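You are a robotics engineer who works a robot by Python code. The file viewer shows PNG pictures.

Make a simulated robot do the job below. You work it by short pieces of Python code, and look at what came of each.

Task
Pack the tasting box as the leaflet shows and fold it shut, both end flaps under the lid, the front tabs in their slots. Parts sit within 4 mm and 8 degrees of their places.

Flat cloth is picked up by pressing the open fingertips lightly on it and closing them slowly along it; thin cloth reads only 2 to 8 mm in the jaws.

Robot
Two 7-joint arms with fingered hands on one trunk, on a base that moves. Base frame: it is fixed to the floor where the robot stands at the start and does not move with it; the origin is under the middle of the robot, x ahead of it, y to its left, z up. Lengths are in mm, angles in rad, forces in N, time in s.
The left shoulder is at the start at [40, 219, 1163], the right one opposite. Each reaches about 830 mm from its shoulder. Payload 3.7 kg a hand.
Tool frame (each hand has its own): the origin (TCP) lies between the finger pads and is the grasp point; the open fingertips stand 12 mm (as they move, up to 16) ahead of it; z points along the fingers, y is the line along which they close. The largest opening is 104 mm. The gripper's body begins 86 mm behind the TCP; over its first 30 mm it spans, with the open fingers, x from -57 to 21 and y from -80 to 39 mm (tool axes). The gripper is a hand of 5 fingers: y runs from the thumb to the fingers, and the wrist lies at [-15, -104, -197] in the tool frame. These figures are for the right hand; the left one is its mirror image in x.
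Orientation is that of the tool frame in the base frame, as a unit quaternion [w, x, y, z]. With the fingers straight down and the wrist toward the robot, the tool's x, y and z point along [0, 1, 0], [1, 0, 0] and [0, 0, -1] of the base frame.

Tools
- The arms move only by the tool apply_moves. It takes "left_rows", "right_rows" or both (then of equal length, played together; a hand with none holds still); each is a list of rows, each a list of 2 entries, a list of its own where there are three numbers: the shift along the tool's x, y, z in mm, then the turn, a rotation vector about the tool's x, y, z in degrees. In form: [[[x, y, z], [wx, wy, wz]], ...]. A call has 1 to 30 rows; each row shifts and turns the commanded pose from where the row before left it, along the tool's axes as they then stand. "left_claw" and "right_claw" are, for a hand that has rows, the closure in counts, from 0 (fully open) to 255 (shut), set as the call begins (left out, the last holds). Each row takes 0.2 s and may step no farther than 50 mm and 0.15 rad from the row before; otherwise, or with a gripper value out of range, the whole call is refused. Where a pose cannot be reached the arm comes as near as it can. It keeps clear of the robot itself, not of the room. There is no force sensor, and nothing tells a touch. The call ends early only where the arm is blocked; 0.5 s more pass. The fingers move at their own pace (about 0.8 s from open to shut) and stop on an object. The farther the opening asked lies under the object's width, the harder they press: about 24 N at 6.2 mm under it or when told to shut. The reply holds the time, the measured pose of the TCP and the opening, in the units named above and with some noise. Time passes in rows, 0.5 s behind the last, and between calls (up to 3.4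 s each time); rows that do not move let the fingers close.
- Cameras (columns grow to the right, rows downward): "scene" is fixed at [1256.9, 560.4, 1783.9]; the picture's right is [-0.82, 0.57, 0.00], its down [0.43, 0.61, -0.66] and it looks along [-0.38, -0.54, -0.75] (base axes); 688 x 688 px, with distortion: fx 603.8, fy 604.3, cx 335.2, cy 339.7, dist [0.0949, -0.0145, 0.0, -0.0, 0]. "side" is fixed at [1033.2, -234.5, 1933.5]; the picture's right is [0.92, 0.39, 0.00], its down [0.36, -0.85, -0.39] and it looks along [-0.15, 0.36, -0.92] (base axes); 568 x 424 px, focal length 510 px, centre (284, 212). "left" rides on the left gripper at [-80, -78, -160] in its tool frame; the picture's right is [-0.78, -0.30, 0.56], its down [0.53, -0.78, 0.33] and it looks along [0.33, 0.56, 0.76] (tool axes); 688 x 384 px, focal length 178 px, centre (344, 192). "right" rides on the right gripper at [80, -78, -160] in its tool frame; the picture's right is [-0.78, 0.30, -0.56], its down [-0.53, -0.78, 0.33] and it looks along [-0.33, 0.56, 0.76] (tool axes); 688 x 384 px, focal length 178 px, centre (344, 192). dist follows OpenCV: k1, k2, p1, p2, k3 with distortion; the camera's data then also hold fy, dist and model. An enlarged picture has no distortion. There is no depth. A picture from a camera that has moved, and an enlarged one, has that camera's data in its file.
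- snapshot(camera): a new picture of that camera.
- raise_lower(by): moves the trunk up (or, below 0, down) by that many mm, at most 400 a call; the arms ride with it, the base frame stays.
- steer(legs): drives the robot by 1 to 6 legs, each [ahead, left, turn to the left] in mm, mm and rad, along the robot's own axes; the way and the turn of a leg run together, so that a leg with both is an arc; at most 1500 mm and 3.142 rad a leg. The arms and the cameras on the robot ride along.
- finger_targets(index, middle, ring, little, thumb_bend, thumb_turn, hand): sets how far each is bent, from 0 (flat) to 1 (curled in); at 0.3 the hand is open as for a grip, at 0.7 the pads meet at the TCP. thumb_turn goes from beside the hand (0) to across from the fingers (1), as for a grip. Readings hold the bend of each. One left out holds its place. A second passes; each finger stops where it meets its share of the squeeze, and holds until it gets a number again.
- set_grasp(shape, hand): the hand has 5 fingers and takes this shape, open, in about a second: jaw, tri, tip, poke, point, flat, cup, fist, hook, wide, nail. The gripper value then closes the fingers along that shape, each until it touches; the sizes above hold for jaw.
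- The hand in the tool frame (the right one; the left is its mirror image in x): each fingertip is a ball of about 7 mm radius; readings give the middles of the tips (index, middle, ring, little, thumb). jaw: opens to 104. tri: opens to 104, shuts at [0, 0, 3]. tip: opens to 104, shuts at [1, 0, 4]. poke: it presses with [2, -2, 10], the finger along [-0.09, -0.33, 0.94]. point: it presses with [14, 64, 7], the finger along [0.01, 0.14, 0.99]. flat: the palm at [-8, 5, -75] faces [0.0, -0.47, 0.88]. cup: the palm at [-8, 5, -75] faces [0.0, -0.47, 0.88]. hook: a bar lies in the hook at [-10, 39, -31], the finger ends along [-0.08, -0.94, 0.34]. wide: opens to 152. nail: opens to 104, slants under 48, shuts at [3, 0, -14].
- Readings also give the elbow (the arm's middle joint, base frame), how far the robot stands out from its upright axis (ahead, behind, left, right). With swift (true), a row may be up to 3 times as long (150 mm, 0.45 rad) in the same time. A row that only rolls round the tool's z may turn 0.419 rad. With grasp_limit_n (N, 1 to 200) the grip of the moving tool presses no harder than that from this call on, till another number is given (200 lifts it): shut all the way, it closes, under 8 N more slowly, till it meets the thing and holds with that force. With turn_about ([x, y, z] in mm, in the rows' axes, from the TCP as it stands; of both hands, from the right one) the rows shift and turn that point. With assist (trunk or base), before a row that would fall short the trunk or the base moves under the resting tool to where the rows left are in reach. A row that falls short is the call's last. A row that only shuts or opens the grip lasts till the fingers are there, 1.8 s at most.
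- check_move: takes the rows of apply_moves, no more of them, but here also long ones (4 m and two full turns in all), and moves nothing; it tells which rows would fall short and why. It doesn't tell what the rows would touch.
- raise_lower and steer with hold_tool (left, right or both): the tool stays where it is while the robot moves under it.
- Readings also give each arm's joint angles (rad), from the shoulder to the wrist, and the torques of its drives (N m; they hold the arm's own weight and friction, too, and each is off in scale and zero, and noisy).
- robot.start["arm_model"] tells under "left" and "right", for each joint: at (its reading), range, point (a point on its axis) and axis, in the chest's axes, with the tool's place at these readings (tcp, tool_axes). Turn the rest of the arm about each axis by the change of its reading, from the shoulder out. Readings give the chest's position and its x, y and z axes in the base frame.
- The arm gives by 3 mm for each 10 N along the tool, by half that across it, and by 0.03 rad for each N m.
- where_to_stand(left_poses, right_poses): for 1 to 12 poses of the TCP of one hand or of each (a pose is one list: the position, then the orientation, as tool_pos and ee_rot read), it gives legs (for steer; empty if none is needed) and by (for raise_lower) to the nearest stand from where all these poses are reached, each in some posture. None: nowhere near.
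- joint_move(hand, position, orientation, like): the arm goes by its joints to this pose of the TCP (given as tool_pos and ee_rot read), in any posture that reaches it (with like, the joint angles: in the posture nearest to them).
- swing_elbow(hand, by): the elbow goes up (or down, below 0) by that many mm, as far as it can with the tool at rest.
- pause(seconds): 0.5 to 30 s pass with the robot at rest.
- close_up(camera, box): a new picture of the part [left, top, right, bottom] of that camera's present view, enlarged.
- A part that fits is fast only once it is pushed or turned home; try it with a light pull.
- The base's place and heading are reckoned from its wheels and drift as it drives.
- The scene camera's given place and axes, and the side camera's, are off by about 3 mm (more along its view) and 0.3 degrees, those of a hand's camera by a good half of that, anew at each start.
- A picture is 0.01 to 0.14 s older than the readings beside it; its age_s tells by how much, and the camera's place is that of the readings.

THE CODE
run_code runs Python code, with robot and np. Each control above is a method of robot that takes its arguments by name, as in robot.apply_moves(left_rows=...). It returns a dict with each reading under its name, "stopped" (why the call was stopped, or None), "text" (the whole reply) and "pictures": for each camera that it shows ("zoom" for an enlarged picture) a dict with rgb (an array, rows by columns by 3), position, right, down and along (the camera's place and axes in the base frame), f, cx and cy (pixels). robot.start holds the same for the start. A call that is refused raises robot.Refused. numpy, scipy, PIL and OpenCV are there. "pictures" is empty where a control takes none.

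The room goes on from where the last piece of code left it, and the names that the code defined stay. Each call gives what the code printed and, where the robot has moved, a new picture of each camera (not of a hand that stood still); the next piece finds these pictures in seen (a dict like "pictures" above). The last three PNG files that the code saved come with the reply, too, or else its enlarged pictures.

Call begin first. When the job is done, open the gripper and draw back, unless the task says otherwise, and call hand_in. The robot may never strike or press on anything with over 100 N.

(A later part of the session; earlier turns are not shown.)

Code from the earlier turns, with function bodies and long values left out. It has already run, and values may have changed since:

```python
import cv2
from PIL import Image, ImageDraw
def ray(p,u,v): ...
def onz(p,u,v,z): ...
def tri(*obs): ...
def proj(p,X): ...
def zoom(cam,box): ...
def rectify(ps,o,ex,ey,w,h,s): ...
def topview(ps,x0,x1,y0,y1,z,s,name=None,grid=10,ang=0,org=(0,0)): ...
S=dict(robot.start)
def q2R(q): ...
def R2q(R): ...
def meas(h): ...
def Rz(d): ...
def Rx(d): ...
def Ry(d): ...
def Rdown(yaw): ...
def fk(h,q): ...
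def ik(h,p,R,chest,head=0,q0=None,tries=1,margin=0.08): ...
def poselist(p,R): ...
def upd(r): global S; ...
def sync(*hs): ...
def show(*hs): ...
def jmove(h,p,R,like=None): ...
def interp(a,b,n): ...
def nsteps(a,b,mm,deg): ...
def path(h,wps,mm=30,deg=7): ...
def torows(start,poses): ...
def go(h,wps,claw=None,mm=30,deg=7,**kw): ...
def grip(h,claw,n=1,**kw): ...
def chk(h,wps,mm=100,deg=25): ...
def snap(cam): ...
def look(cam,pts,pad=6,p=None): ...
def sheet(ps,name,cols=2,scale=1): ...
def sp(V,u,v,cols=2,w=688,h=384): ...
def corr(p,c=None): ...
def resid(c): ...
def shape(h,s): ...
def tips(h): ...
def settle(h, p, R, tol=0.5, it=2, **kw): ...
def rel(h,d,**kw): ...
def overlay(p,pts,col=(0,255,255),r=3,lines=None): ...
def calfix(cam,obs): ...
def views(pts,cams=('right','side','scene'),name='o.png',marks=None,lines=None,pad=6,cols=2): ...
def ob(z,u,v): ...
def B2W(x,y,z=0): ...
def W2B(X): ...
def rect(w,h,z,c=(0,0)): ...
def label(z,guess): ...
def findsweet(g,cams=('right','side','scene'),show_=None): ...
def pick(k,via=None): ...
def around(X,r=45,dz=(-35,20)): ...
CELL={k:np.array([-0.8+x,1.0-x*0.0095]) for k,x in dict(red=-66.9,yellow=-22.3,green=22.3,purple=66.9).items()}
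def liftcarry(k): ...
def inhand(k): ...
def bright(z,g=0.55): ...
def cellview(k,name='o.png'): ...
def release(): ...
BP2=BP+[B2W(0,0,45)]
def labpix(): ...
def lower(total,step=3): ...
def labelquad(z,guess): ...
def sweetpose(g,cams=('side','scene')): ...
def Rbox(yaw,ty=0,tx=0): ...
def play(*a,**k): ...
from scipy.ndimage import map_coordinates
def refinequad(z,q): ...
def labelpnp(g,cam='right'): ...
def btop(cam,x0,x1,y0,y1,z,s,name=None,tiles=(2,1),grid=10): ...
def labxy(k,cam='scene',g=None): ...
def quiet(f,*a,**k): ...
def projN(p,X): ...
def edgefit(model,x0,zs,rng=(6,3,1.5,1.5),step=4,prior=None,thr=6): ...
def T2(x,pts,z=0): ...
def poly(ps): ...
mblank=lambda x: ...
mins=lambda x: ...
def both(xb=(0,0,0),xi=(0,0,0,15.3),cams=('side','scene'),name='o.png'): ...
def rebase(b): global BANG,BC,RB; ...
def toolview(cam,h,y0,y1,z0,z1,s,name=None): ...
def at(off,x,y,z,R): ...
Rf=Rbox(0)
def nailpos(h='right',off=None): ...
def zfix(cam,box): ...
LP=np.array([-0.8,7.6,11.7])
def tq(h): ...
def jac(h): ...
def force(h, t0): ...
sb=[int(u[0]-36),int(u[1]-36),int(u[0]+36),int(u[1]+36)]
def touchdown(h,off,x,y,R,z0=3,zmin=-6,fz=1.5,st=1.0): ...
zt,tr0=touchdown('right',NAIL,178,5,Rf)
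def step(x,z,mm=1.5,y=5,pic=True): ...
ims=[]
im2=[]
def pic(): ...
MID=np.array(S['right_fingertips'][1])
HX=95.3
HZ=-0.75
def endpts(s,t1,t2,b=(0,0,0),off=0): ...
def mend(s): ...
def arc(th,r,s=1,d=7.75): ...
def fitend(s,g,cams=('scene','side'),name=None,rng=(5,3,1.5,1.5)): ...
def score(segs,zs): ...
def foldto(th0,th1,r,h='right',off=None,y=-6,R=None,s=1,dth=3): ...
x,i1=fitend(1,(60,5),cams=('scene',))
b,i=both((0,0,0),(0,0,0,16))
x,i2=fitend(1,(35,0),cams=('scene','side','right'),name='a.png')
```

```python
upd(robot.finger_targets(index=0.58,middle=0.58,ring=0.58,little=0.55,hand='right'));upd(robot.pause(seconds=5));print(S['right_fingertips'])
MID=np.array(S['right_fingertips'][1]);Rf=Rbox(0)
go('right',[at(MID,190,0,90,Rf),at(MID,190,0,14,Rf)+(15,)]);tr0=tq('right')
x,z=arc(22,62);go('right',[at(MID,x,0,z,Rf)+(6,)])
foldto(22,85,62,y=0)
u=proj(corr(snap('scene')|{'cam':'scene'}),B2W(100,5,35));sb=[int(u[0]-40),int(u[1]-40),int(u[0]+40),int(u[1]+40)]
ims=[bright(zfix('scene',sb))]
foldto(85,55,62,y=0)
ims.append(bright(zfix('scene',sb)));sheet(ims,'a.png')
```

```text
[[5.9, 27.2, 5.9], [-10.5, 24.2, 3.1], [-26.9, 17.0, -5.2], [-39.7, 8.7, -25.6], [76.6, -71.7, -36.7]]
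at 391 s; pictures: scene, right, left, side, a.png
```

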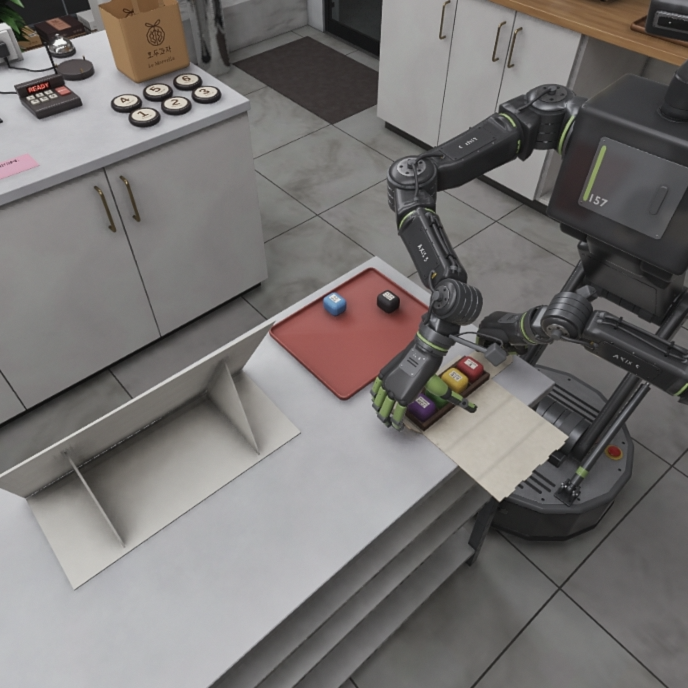

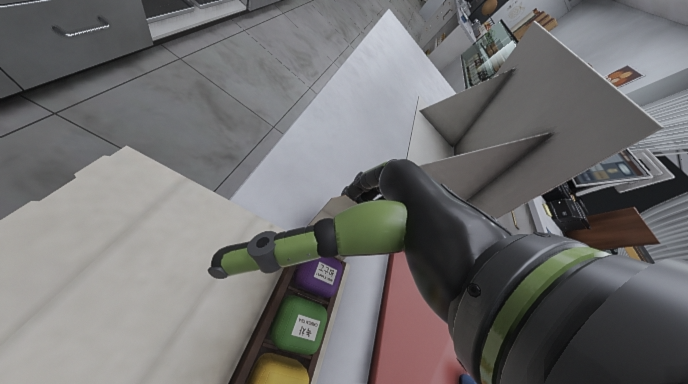

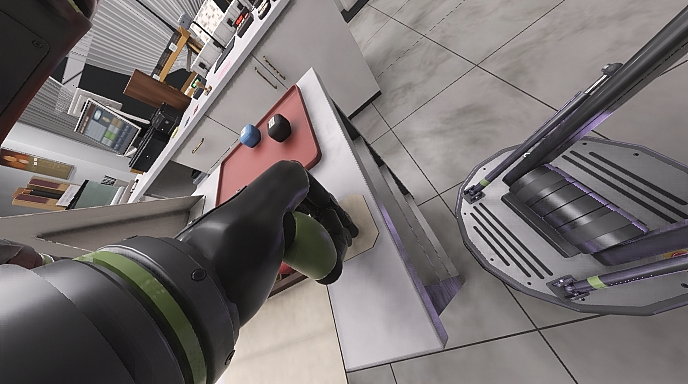

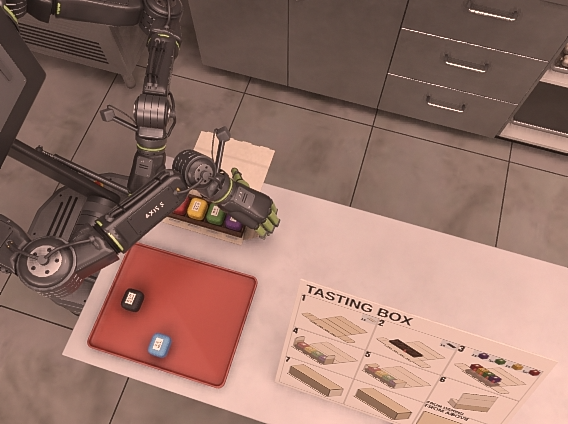

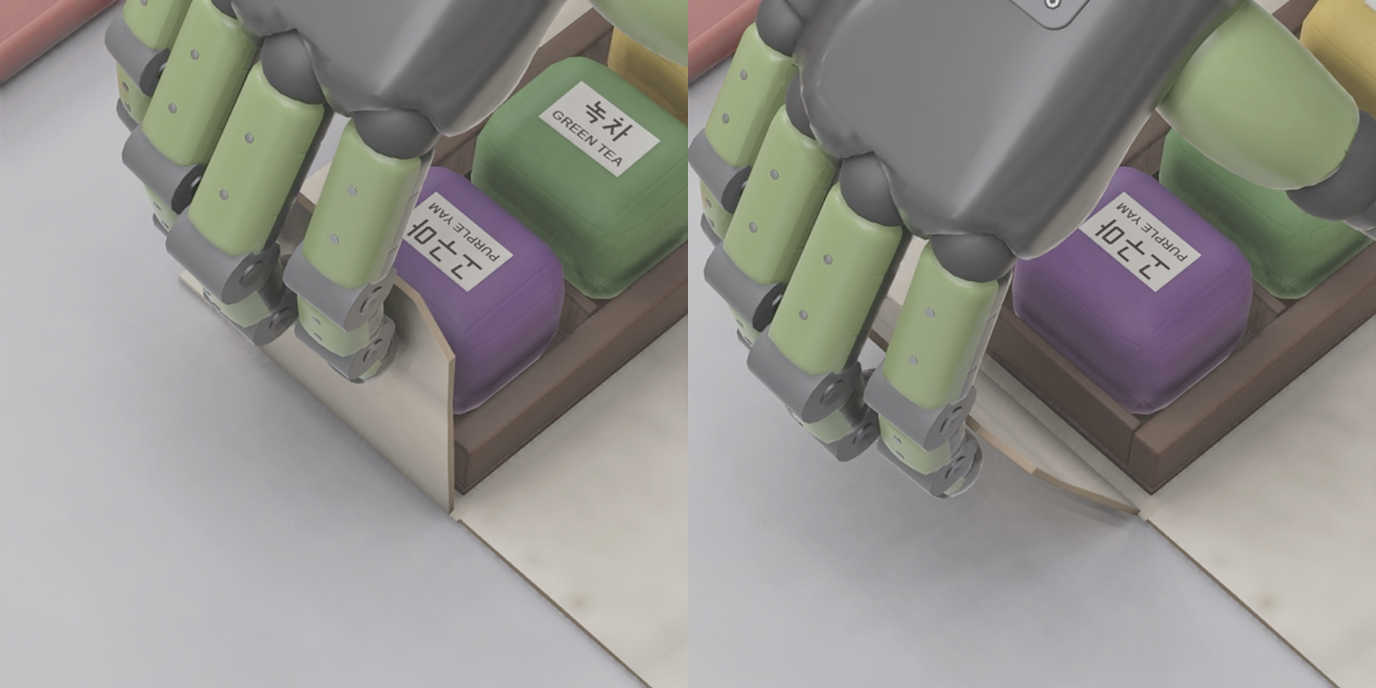

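```python
print(S['right_fingertips']);MID=np.array(S['right_fingertips'][1])
foldto(55,86,62,y=0)
x,z=arc(86,40);go('right',[at(MID,x,0,z,Rf)+(5,)])
foldto(86,104,40,y=0);print(force('right',tr0),[W2B(t) for t in tips('right')[:3]])
ims=[bright(zfix('scene',sb))]
x1,i1=fitend(1,(104,0),cams=('scene',))
upd(robot.pause(seconds=5))
foldto(104,70,40,y=0)
go('right',[at(MID,165,0,50,Rf)+(10,),at(MID,165,0,100,Rf)+(20,),at(MID,120,-130,120,Rbox(20))])
x,i2=fitend(1,(78,0),cams=('scene','side','right'))
sheet(i1+i2,'a.png')
```

```text
[[7.1, 25.1, 3.6], [-11.5, 24.2, 3.1], [-27.5, 24.3, 1.1], [-43.0, 28.4, -12.4], [76.6, -71.7, -36.7]]
[ 1.17  0.   -0.38] [array([94.59, 17.19, 36.67]), array([96.56,  0.39, 37.18]), array([ 95.84, -16.32,  39.71])]
end 1 [98.22 12.06] 0.55 61.5
end 1 [75.77  4.69] 0.68 241.6
at 408 s; pictures: scene, right, side, a.png
```

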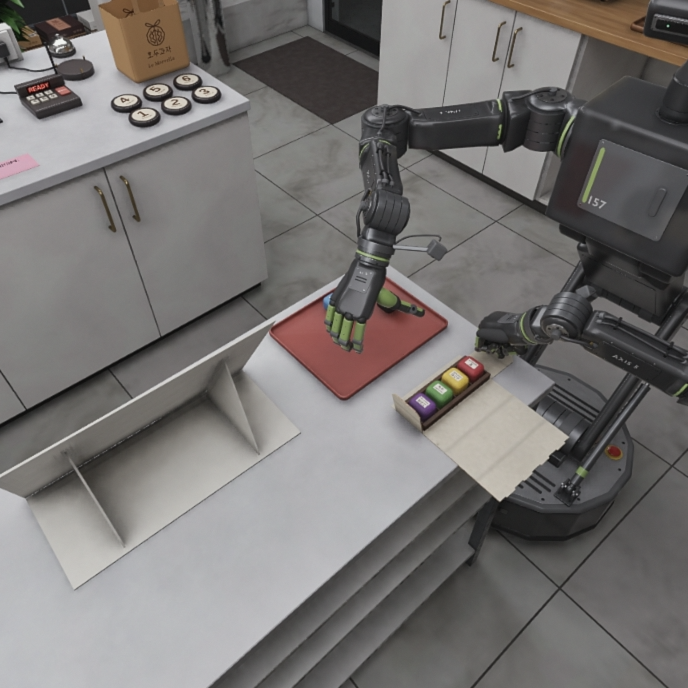

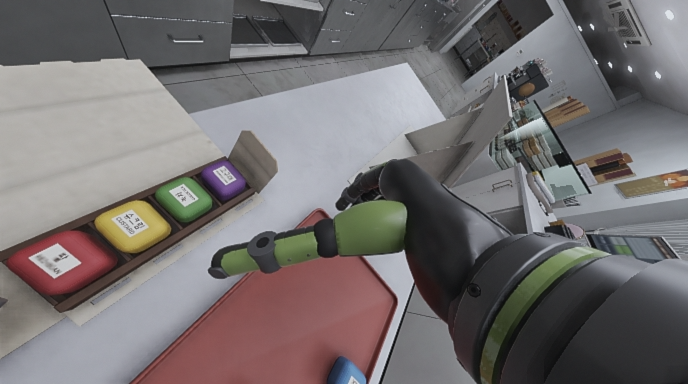

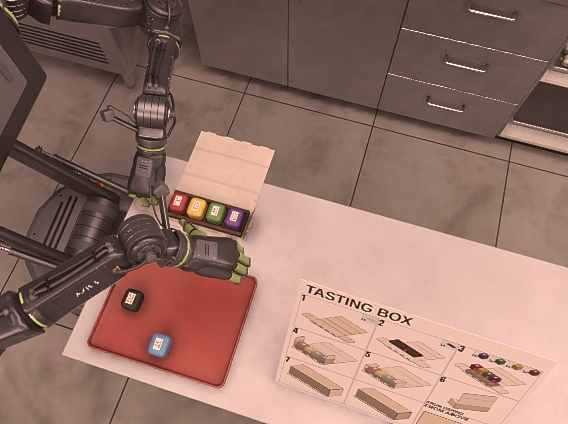

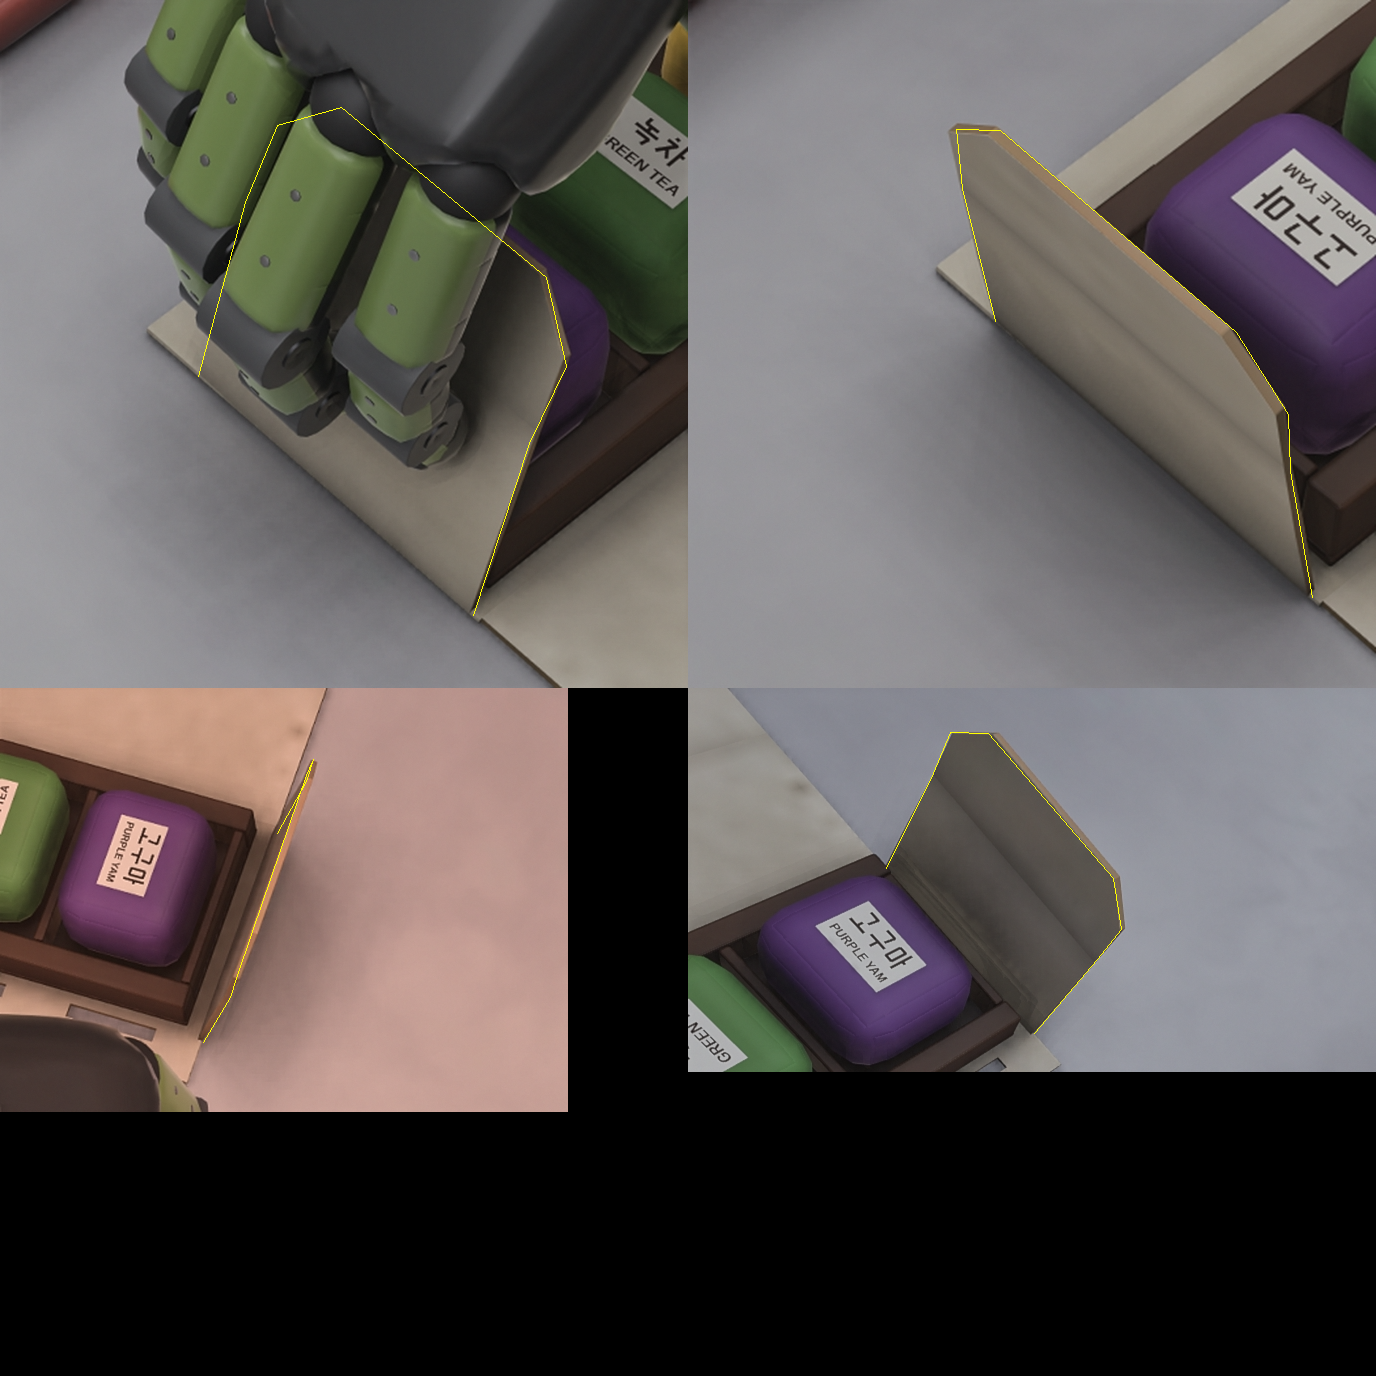

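```python
rel('left',[0,0,15],mm=5);go('left',[at(LP,-170,120,130,Rbox(-90))])
OUT=[(-95.3,207),(-95.3,34),(-160.7,34),(-172.7,24),(-172.7,-24),(-160.7,-34),(-95.3,-34),(-95.3,-46.8),(95.3,-46.8),(95.3,-34)]
def mblank(x): return poly(T2(x,OUT))+poly(T2(x,[(95.3,37),(95.3,207)]))
b,i=both((0,0,0),(-1,0,0,16));rebase(b)
pc=corr(snap('side')|{'cam':'side'});print('table',W2B(onz(pc,155,153,849.5)),W2B(onz(pc,63,354,849.5)))
Rf=Rbox(0)
go('right',[at(MID,150,0,120,Rf),at(MID,150,0,8,Rf)+(15,)]);tr0=tq('right')
go('right',[at(MID,108,0,8,Rf)+(6,),at(MID,103.5-22,0,8,Rf)+(3,)]);print(force('right',tr0))
go('right',[at(MID,125,0,8,Rf)+(8,),at(MID,135,0,110,Rf)+(20,),at(MID,120,-170,130,Rbox(20))])
b,i=both((-22,0,0),(-23,0,0,16));rebase(b)
print('table',W2B(onz(pc,155,153,849.5)),W2B(onz(pc,63,354,849.5)))
```

```text
blank [-0.81  0.34 -0.53] 0.9 insert [-1.01  1.08 -0.2  16.34] 0.85 rel [-0.21  0.73] 0.32
box frame [694.4  107.55 852.  ] 5.89392721165731
table [-182.65  115.89   -2.5 ] [-178.31 -380.39   -2.5 ]
[ 1.8   0.35 -0.39]
blank [-19.88   1.33  -1.18] 0.93 insert [-23.31   1.99  -0.9   16.23] 0.94 rel [-3.45  0.59] 0.28
box frame [674.49 106.83 852.  ] 4.716040651949559
table [-165.09  111.18   -2.5 ] [-150.55 -384.9    -2.5 ]
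at 422 s; pictures: scene, right, left, side, o.png
```

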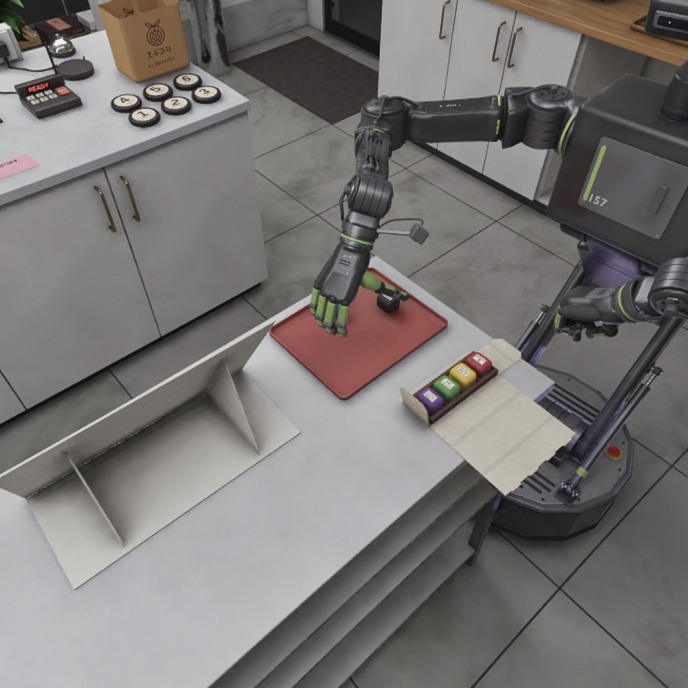

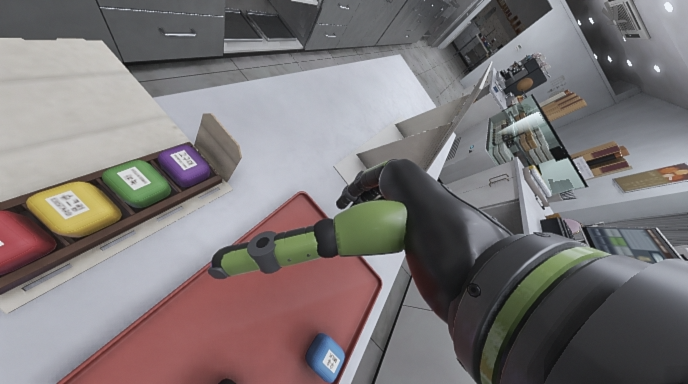

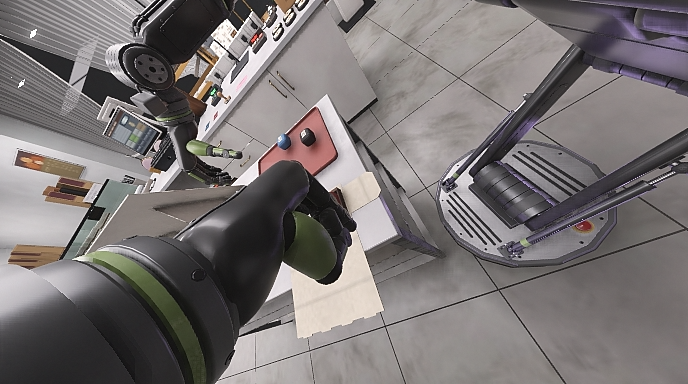

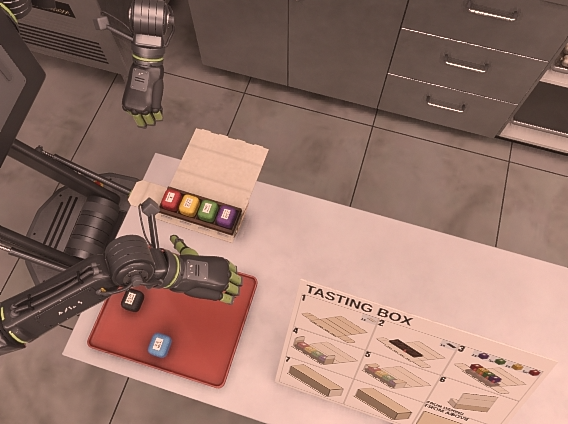

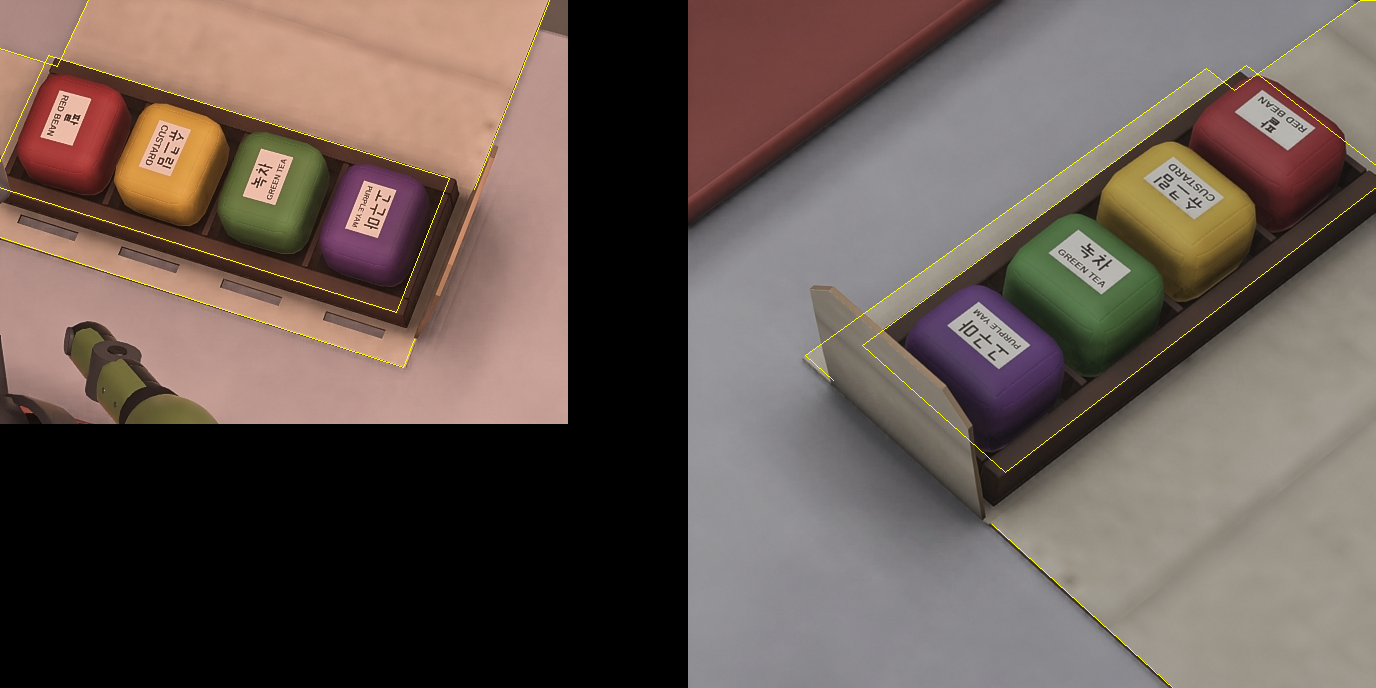

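```python
Rf=Rbox(0)
go('right',[at(MID,150,3,120,Rf),at(MID,150,3,8,Rf)+(15,)])
go('right',[at(MID,108,3,8,Rf)+(6,),at(MID,105.5-11,3,8,Rf)+(3,)])
go('right',[at(MID,125,0,8,Rf)+(8,),at(MID,135,0,110,Rf)+(20,),at(MID,150,-200,150,Rbox(10))])
def sweets(cams=('side','scene'),ks=None):
    o=[]
    for k in ks or CELL:
        try: c,ex,ey=quiet(sweetpose,B2W(*CELL[k],36.7),cams);o.append(np.r_[c-np.r_[CELL[k],36.7],np.degrees(np.arctan2(-ey[0],ey[1]))]);print(' ',k,o[-1])
        except Exception as e: print(k,'fail')
    return o
def blank(x0=(0,0,0),cams=('side','scene'),name=None,reb=True):
    zb=[look(c,[B2W(a+x0[0],b+x0[1]) for a,b in OUT if b<100]+[B2W(100,110),B2W(-100,110)],4) for c in cams]
    b,e=edgefit(mblank,x0,zb);print('blank',b,e)
    if name: sheet([overlay(z,[],lines=[list(s) for s in mblank(b)]) for z in zb],name)
    if reb: rebase(b)
blank((-10,0,0),name='o.png');sweets()
print('table',W2B(onz(pc,155,153,849.5)),W2B(onz(pc,63,354,849.5)))
shape('left','hook');upd(robot.pause(seconds=1));print(S['left_fingertips'],S['left_bend'])
```

```text
blank [-7.25  0.82 -0.04] 0.94
box frame [667.2  107.06 852.  ] 4.677982169425315
  red [-0.91 -0.01 -0.28  2.35]
  yellow [-1.3   0.28 -0.11  0.09]
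  green [-0.8   1.75 -0.1   2.13]
  purple [-0.12  1.55  0.09  0.6 ]
table [-157.92  110.25   -2.5 ] [-143.04 -385.82   -2.5 ]
[[-7.3, 33.2, -16.7], [10.6, 37.4, -11.2], [27.8, 31.4, -15.9], [46.6, 21.9, -30.0], [-48.8, 47.4, -41.5]] [0.59, 0.53, 0.58, 0.67, 0.76, 0.13]
at 435 s; pictures: scene, right, left, side, o.png
```

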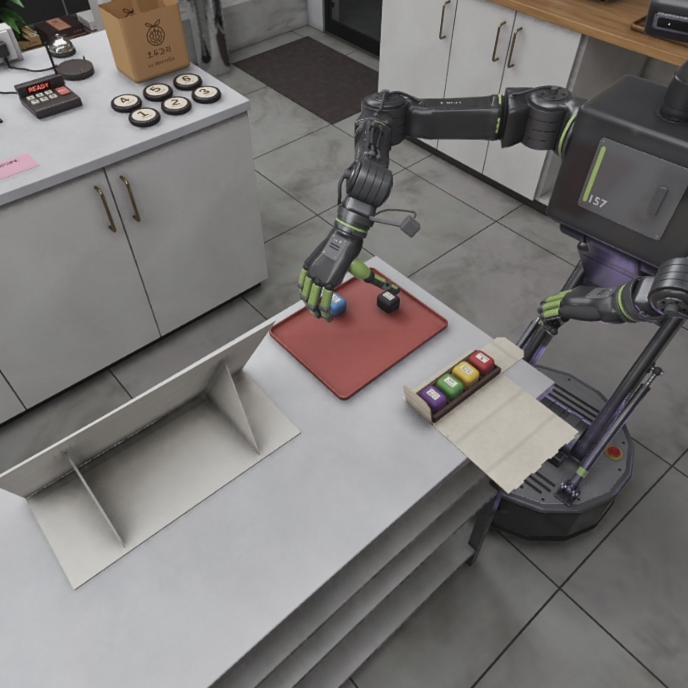

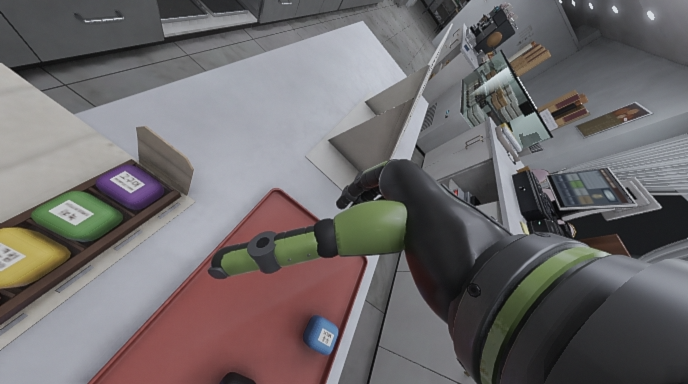

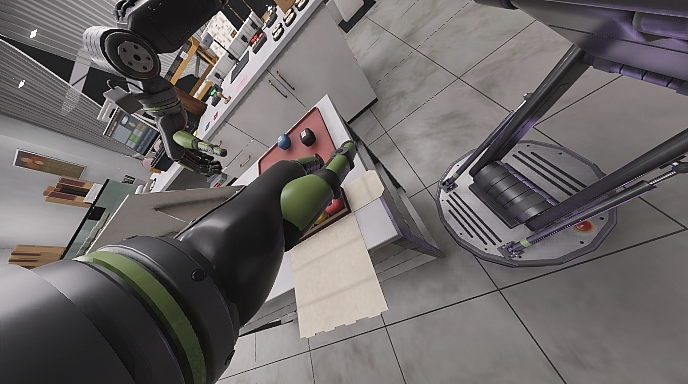

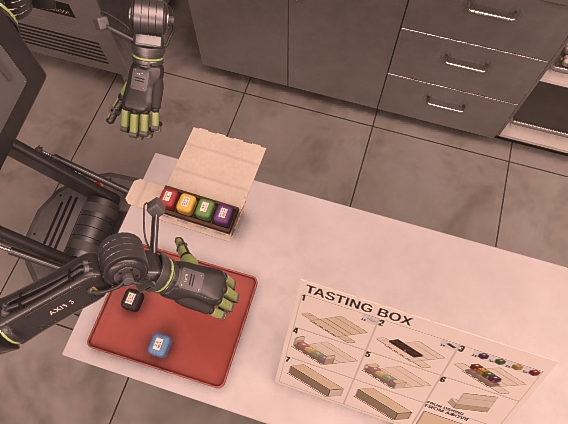

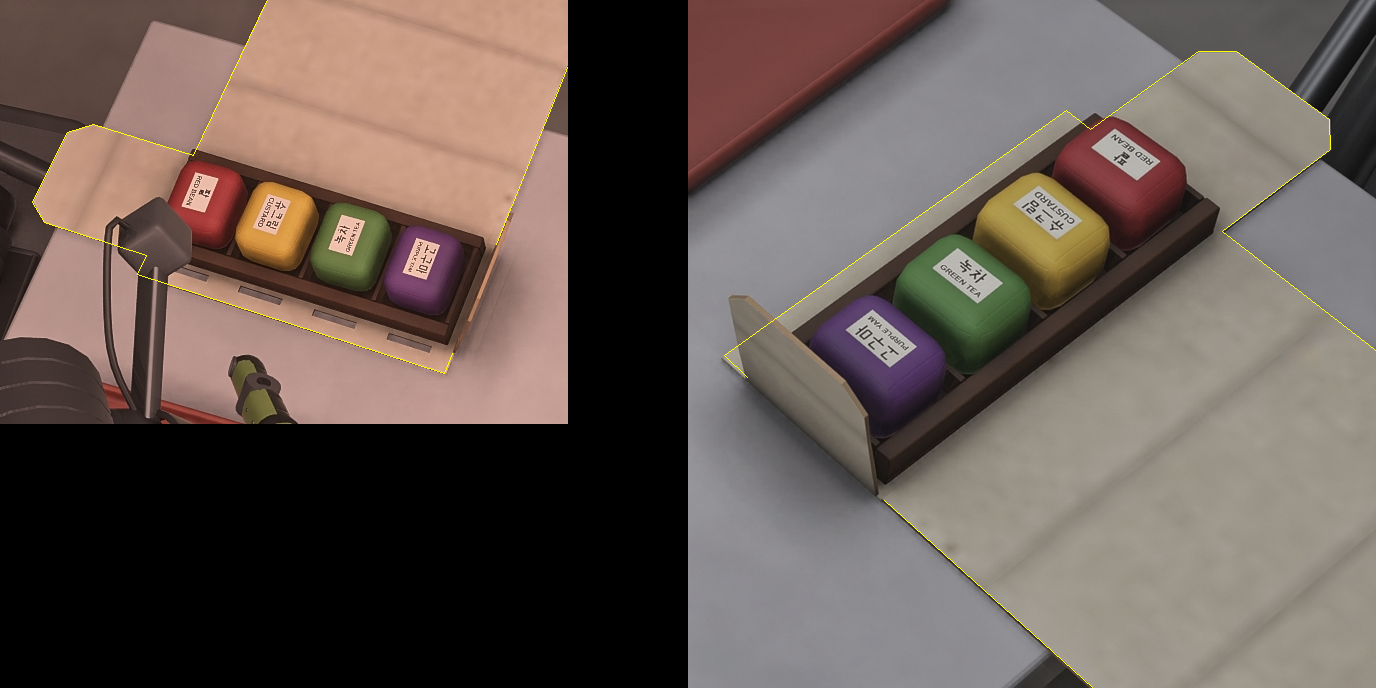

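```python
upd(robot.finger_targets(ring=0.2,little=0.2,hand='left'));upd(robot.pause(seconds=4));print(S['left_fingertips'])
LI=np.array(S['left_fingertips'][0]);Rh=Rbox(-165)
go('left',[at(LI,-200,60,130,Rbox(-130)),at(LI,-195,5,90,Rh),at(LI,-195,5,20,Rh)+(15,)]);show('left')
print([W2B(t) for t in tips('left')])
V=views(around(B2W(-175,0,10),60,(-20,40)),cams=('left','side','scene'),marks=tips('left'))
```

```text
[[-7.3, 33.2, -16.7], [10.6, 37.4, -11.2], [29.0, 73.6, -5.2], [48.8, 63.0, -22.8], [-48.8, 47.4, -41.5]]
left [505.3  99.3 854.6] err [-0.9 -1.1 -0.7] [-0.1 -0.1  0.1] w 35.9 q [1.204, 0.187, -1.461, 1.546, 1.854, -1.632, -1.607] el [470.4, 379.5, 1051.7]
[array([-195.97,    3.88,   19.25]), array([-195.35,  -14.5 ,   13.77]), array([-225.49,  -41.71,    7.76]), array([-210.12,  -58.04,   25.41]), array([-220.54,   40.28,   43.97])]
at 444 s; pictures: scene, left, side, o.png
```

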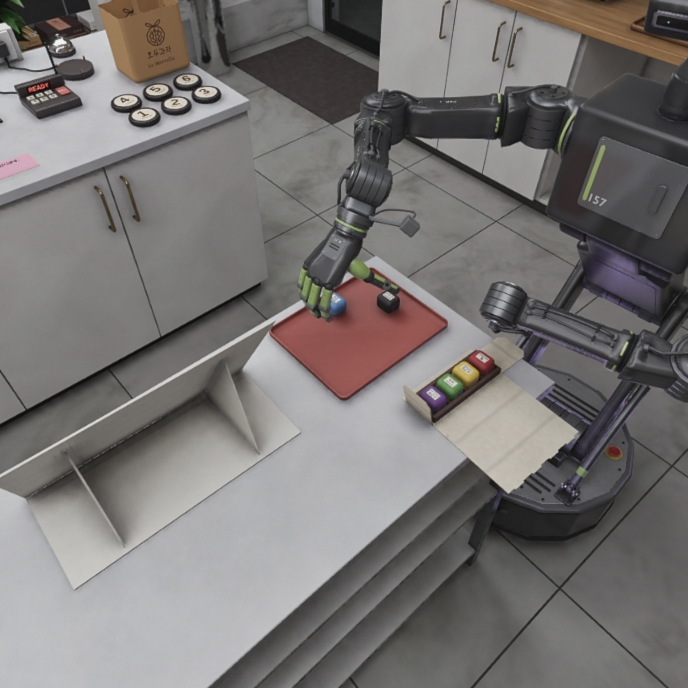

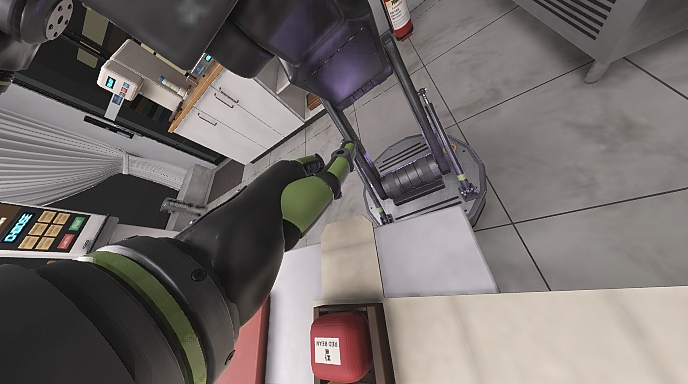

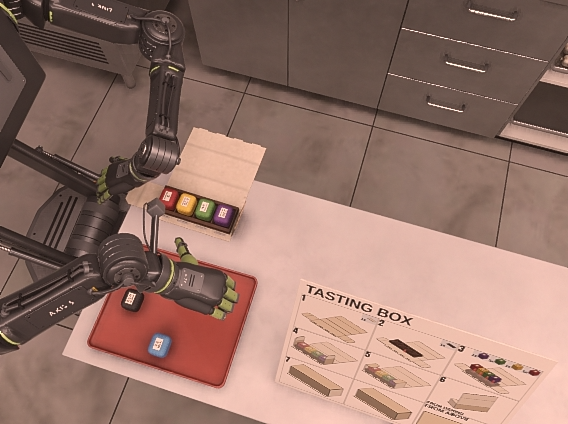

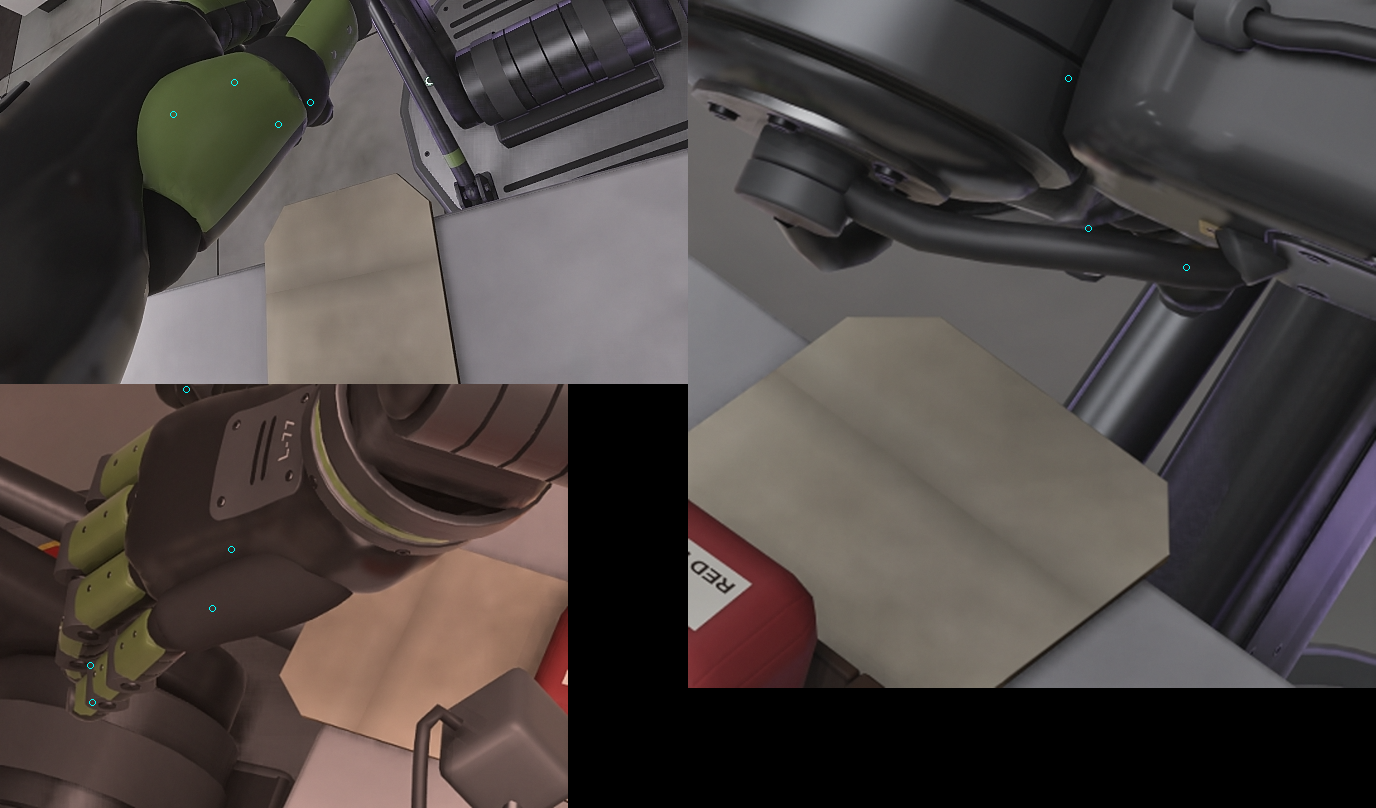

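```python
go('left',[at(LI,-190,8,-12,Rh)+(8,),at(LI,-165,8,-12,Rh)+(5,)]);tl0=tq('left')
a=look('left',around(B2W(-165,0,0),45,(-20,20)))
go('left',[at(LI,-165,8,7,Rh)+(3,)]);print(force('left',tl0))
foldto(14,45,66,h='left',off=LI,y=8,R=Rh,s=-1);print(force('left',tl0))
x,i1=fitend(-1,(45,0),cams=('left','side'))
sheet([a]+i1,'a.png')
```

```text
[ 0.08 -0.36 -0.72]
[-0.81 -0.41 -1.28]
end -1 [ 56.22 -41.17] 0.42 69.0
at 451 s; pictures: scene, left, side, a.png
```

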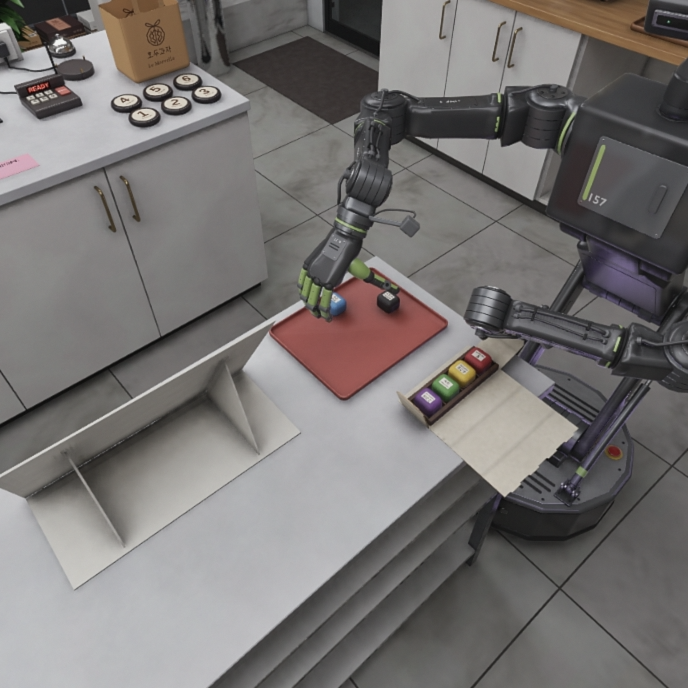

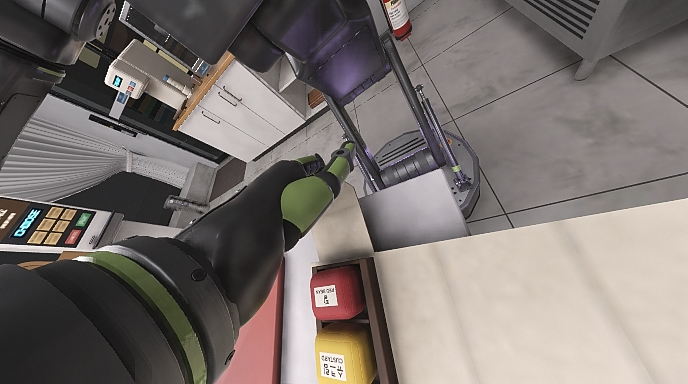

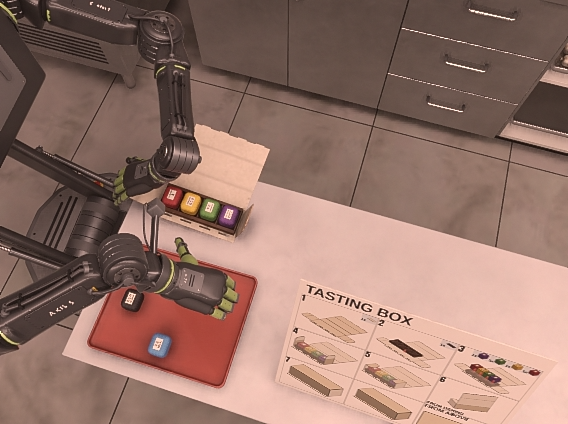

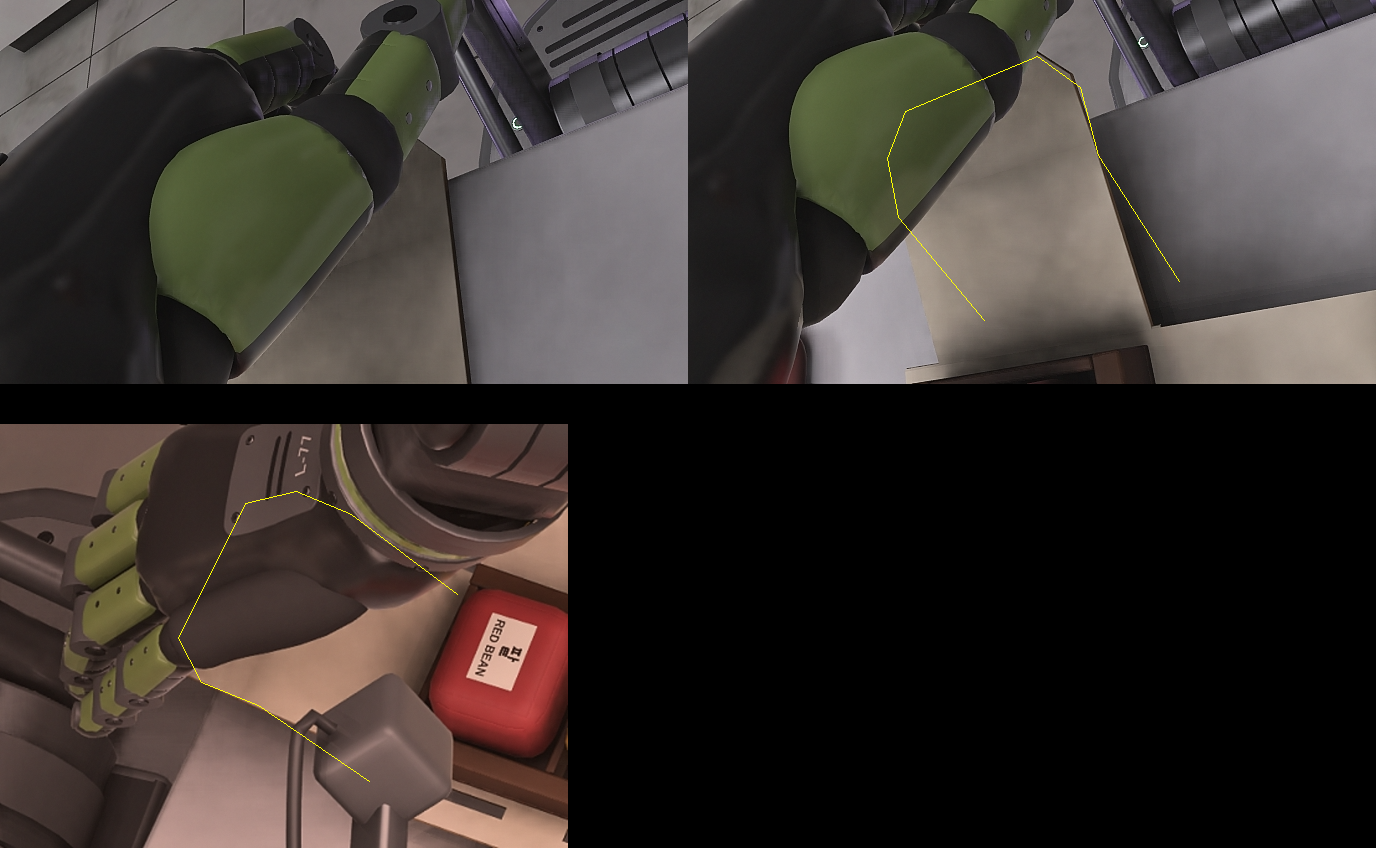

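```python
V=views(BP2+[B2W(-130,0,30),B2W(120,0,60)],cams=('left','side','scene'),lines=[list(s) for s in mblank((0,0,0))])
o=sweets(ks=['yellow','green','purple'])
```

```text
yellow [12.53  0.02 11.56  1.56]
  green [12.52  1.25  6.17  5.61]
  purple [  9.09  -1.1   -4.95 -13.16]
at 451 s; pictures: o.png
```

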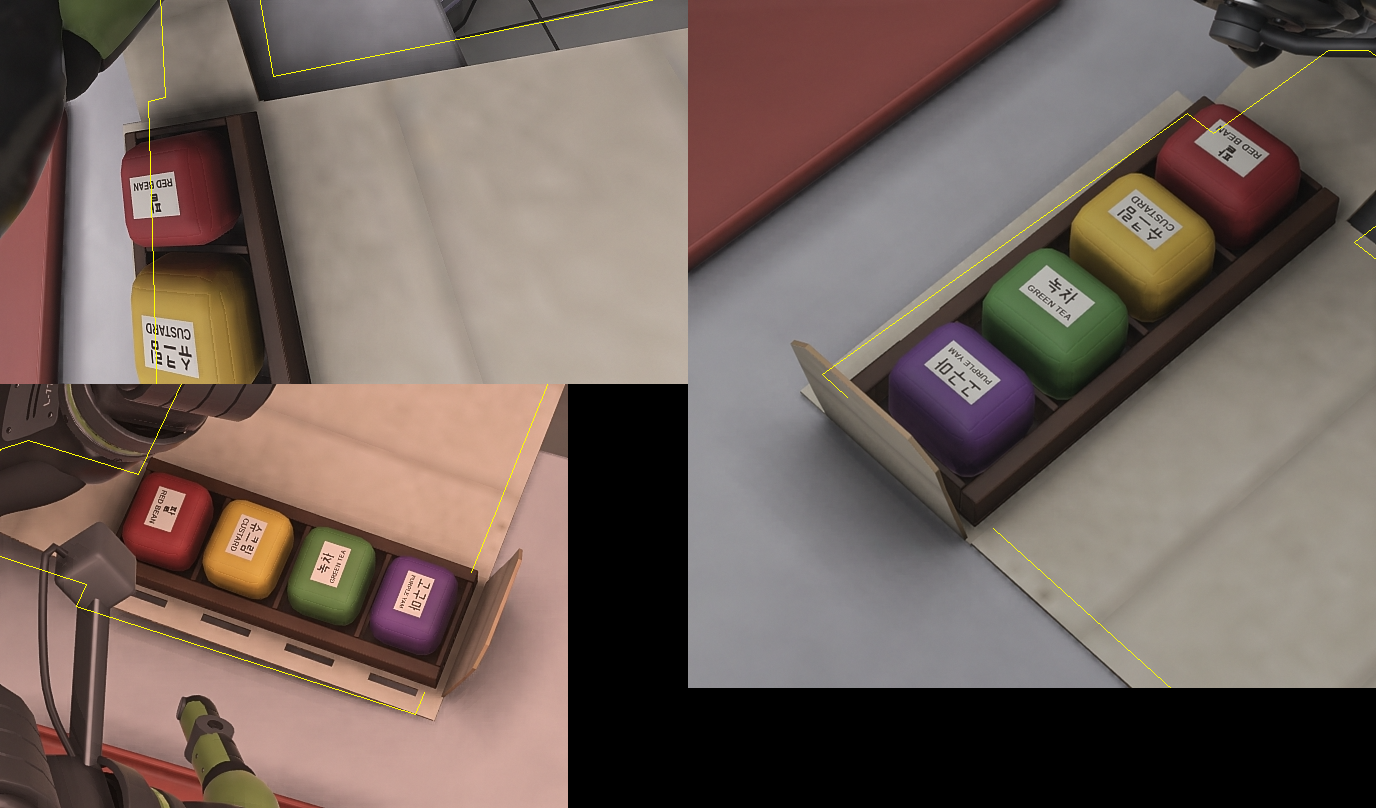

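```python
go('left',[at(LI,-153,8,12,Rh)+(3,)])
def mblank(x): return poly(T2(x,[(-95.3,207),(-95.3,37)]))+poly(T2(x,[(-95.3,-34),(-95.3,-46.8),(95.3,-46.8),(95.3,-34)]))+poly(T2(x,[(95.3,37),(95.3,207)]))+poly(T2(x,[(-95.3,207),(95.3,207)]))[:0]
blank((7,0,0),name='o.png');sweets(ks=['yellow','green','purple'])
shape('right','poke');upd(robot.pause(seconds=3));print(S['right_fingertips'])
x,i1=fitend(-1,(18,0),cams=('left','side'),name='a.png')
```

```text
blank [10.25  0.43 -0.13] 0.93
box frame [677.38 108.32 852.  ] 4.550631952590242
  yellow [-1.27  0.28 -0.07  0.37]
  green [-0.71  1.72 -0.01  2.09]
  purple [-0.13  1.51  0.13  0.92]
[[2.3, 1.7, 3.0], [-9.0, -4.1, -46.9], [-24.0, -6.8, -56.1], [-38.3, -8.0, -62.5], [6.6, -2.8, -41.5]]
end -1 [19.34 -6.24] 0.56 92.6
at 458 s; pictures: scene, right, left, side, o.png, a.png
```

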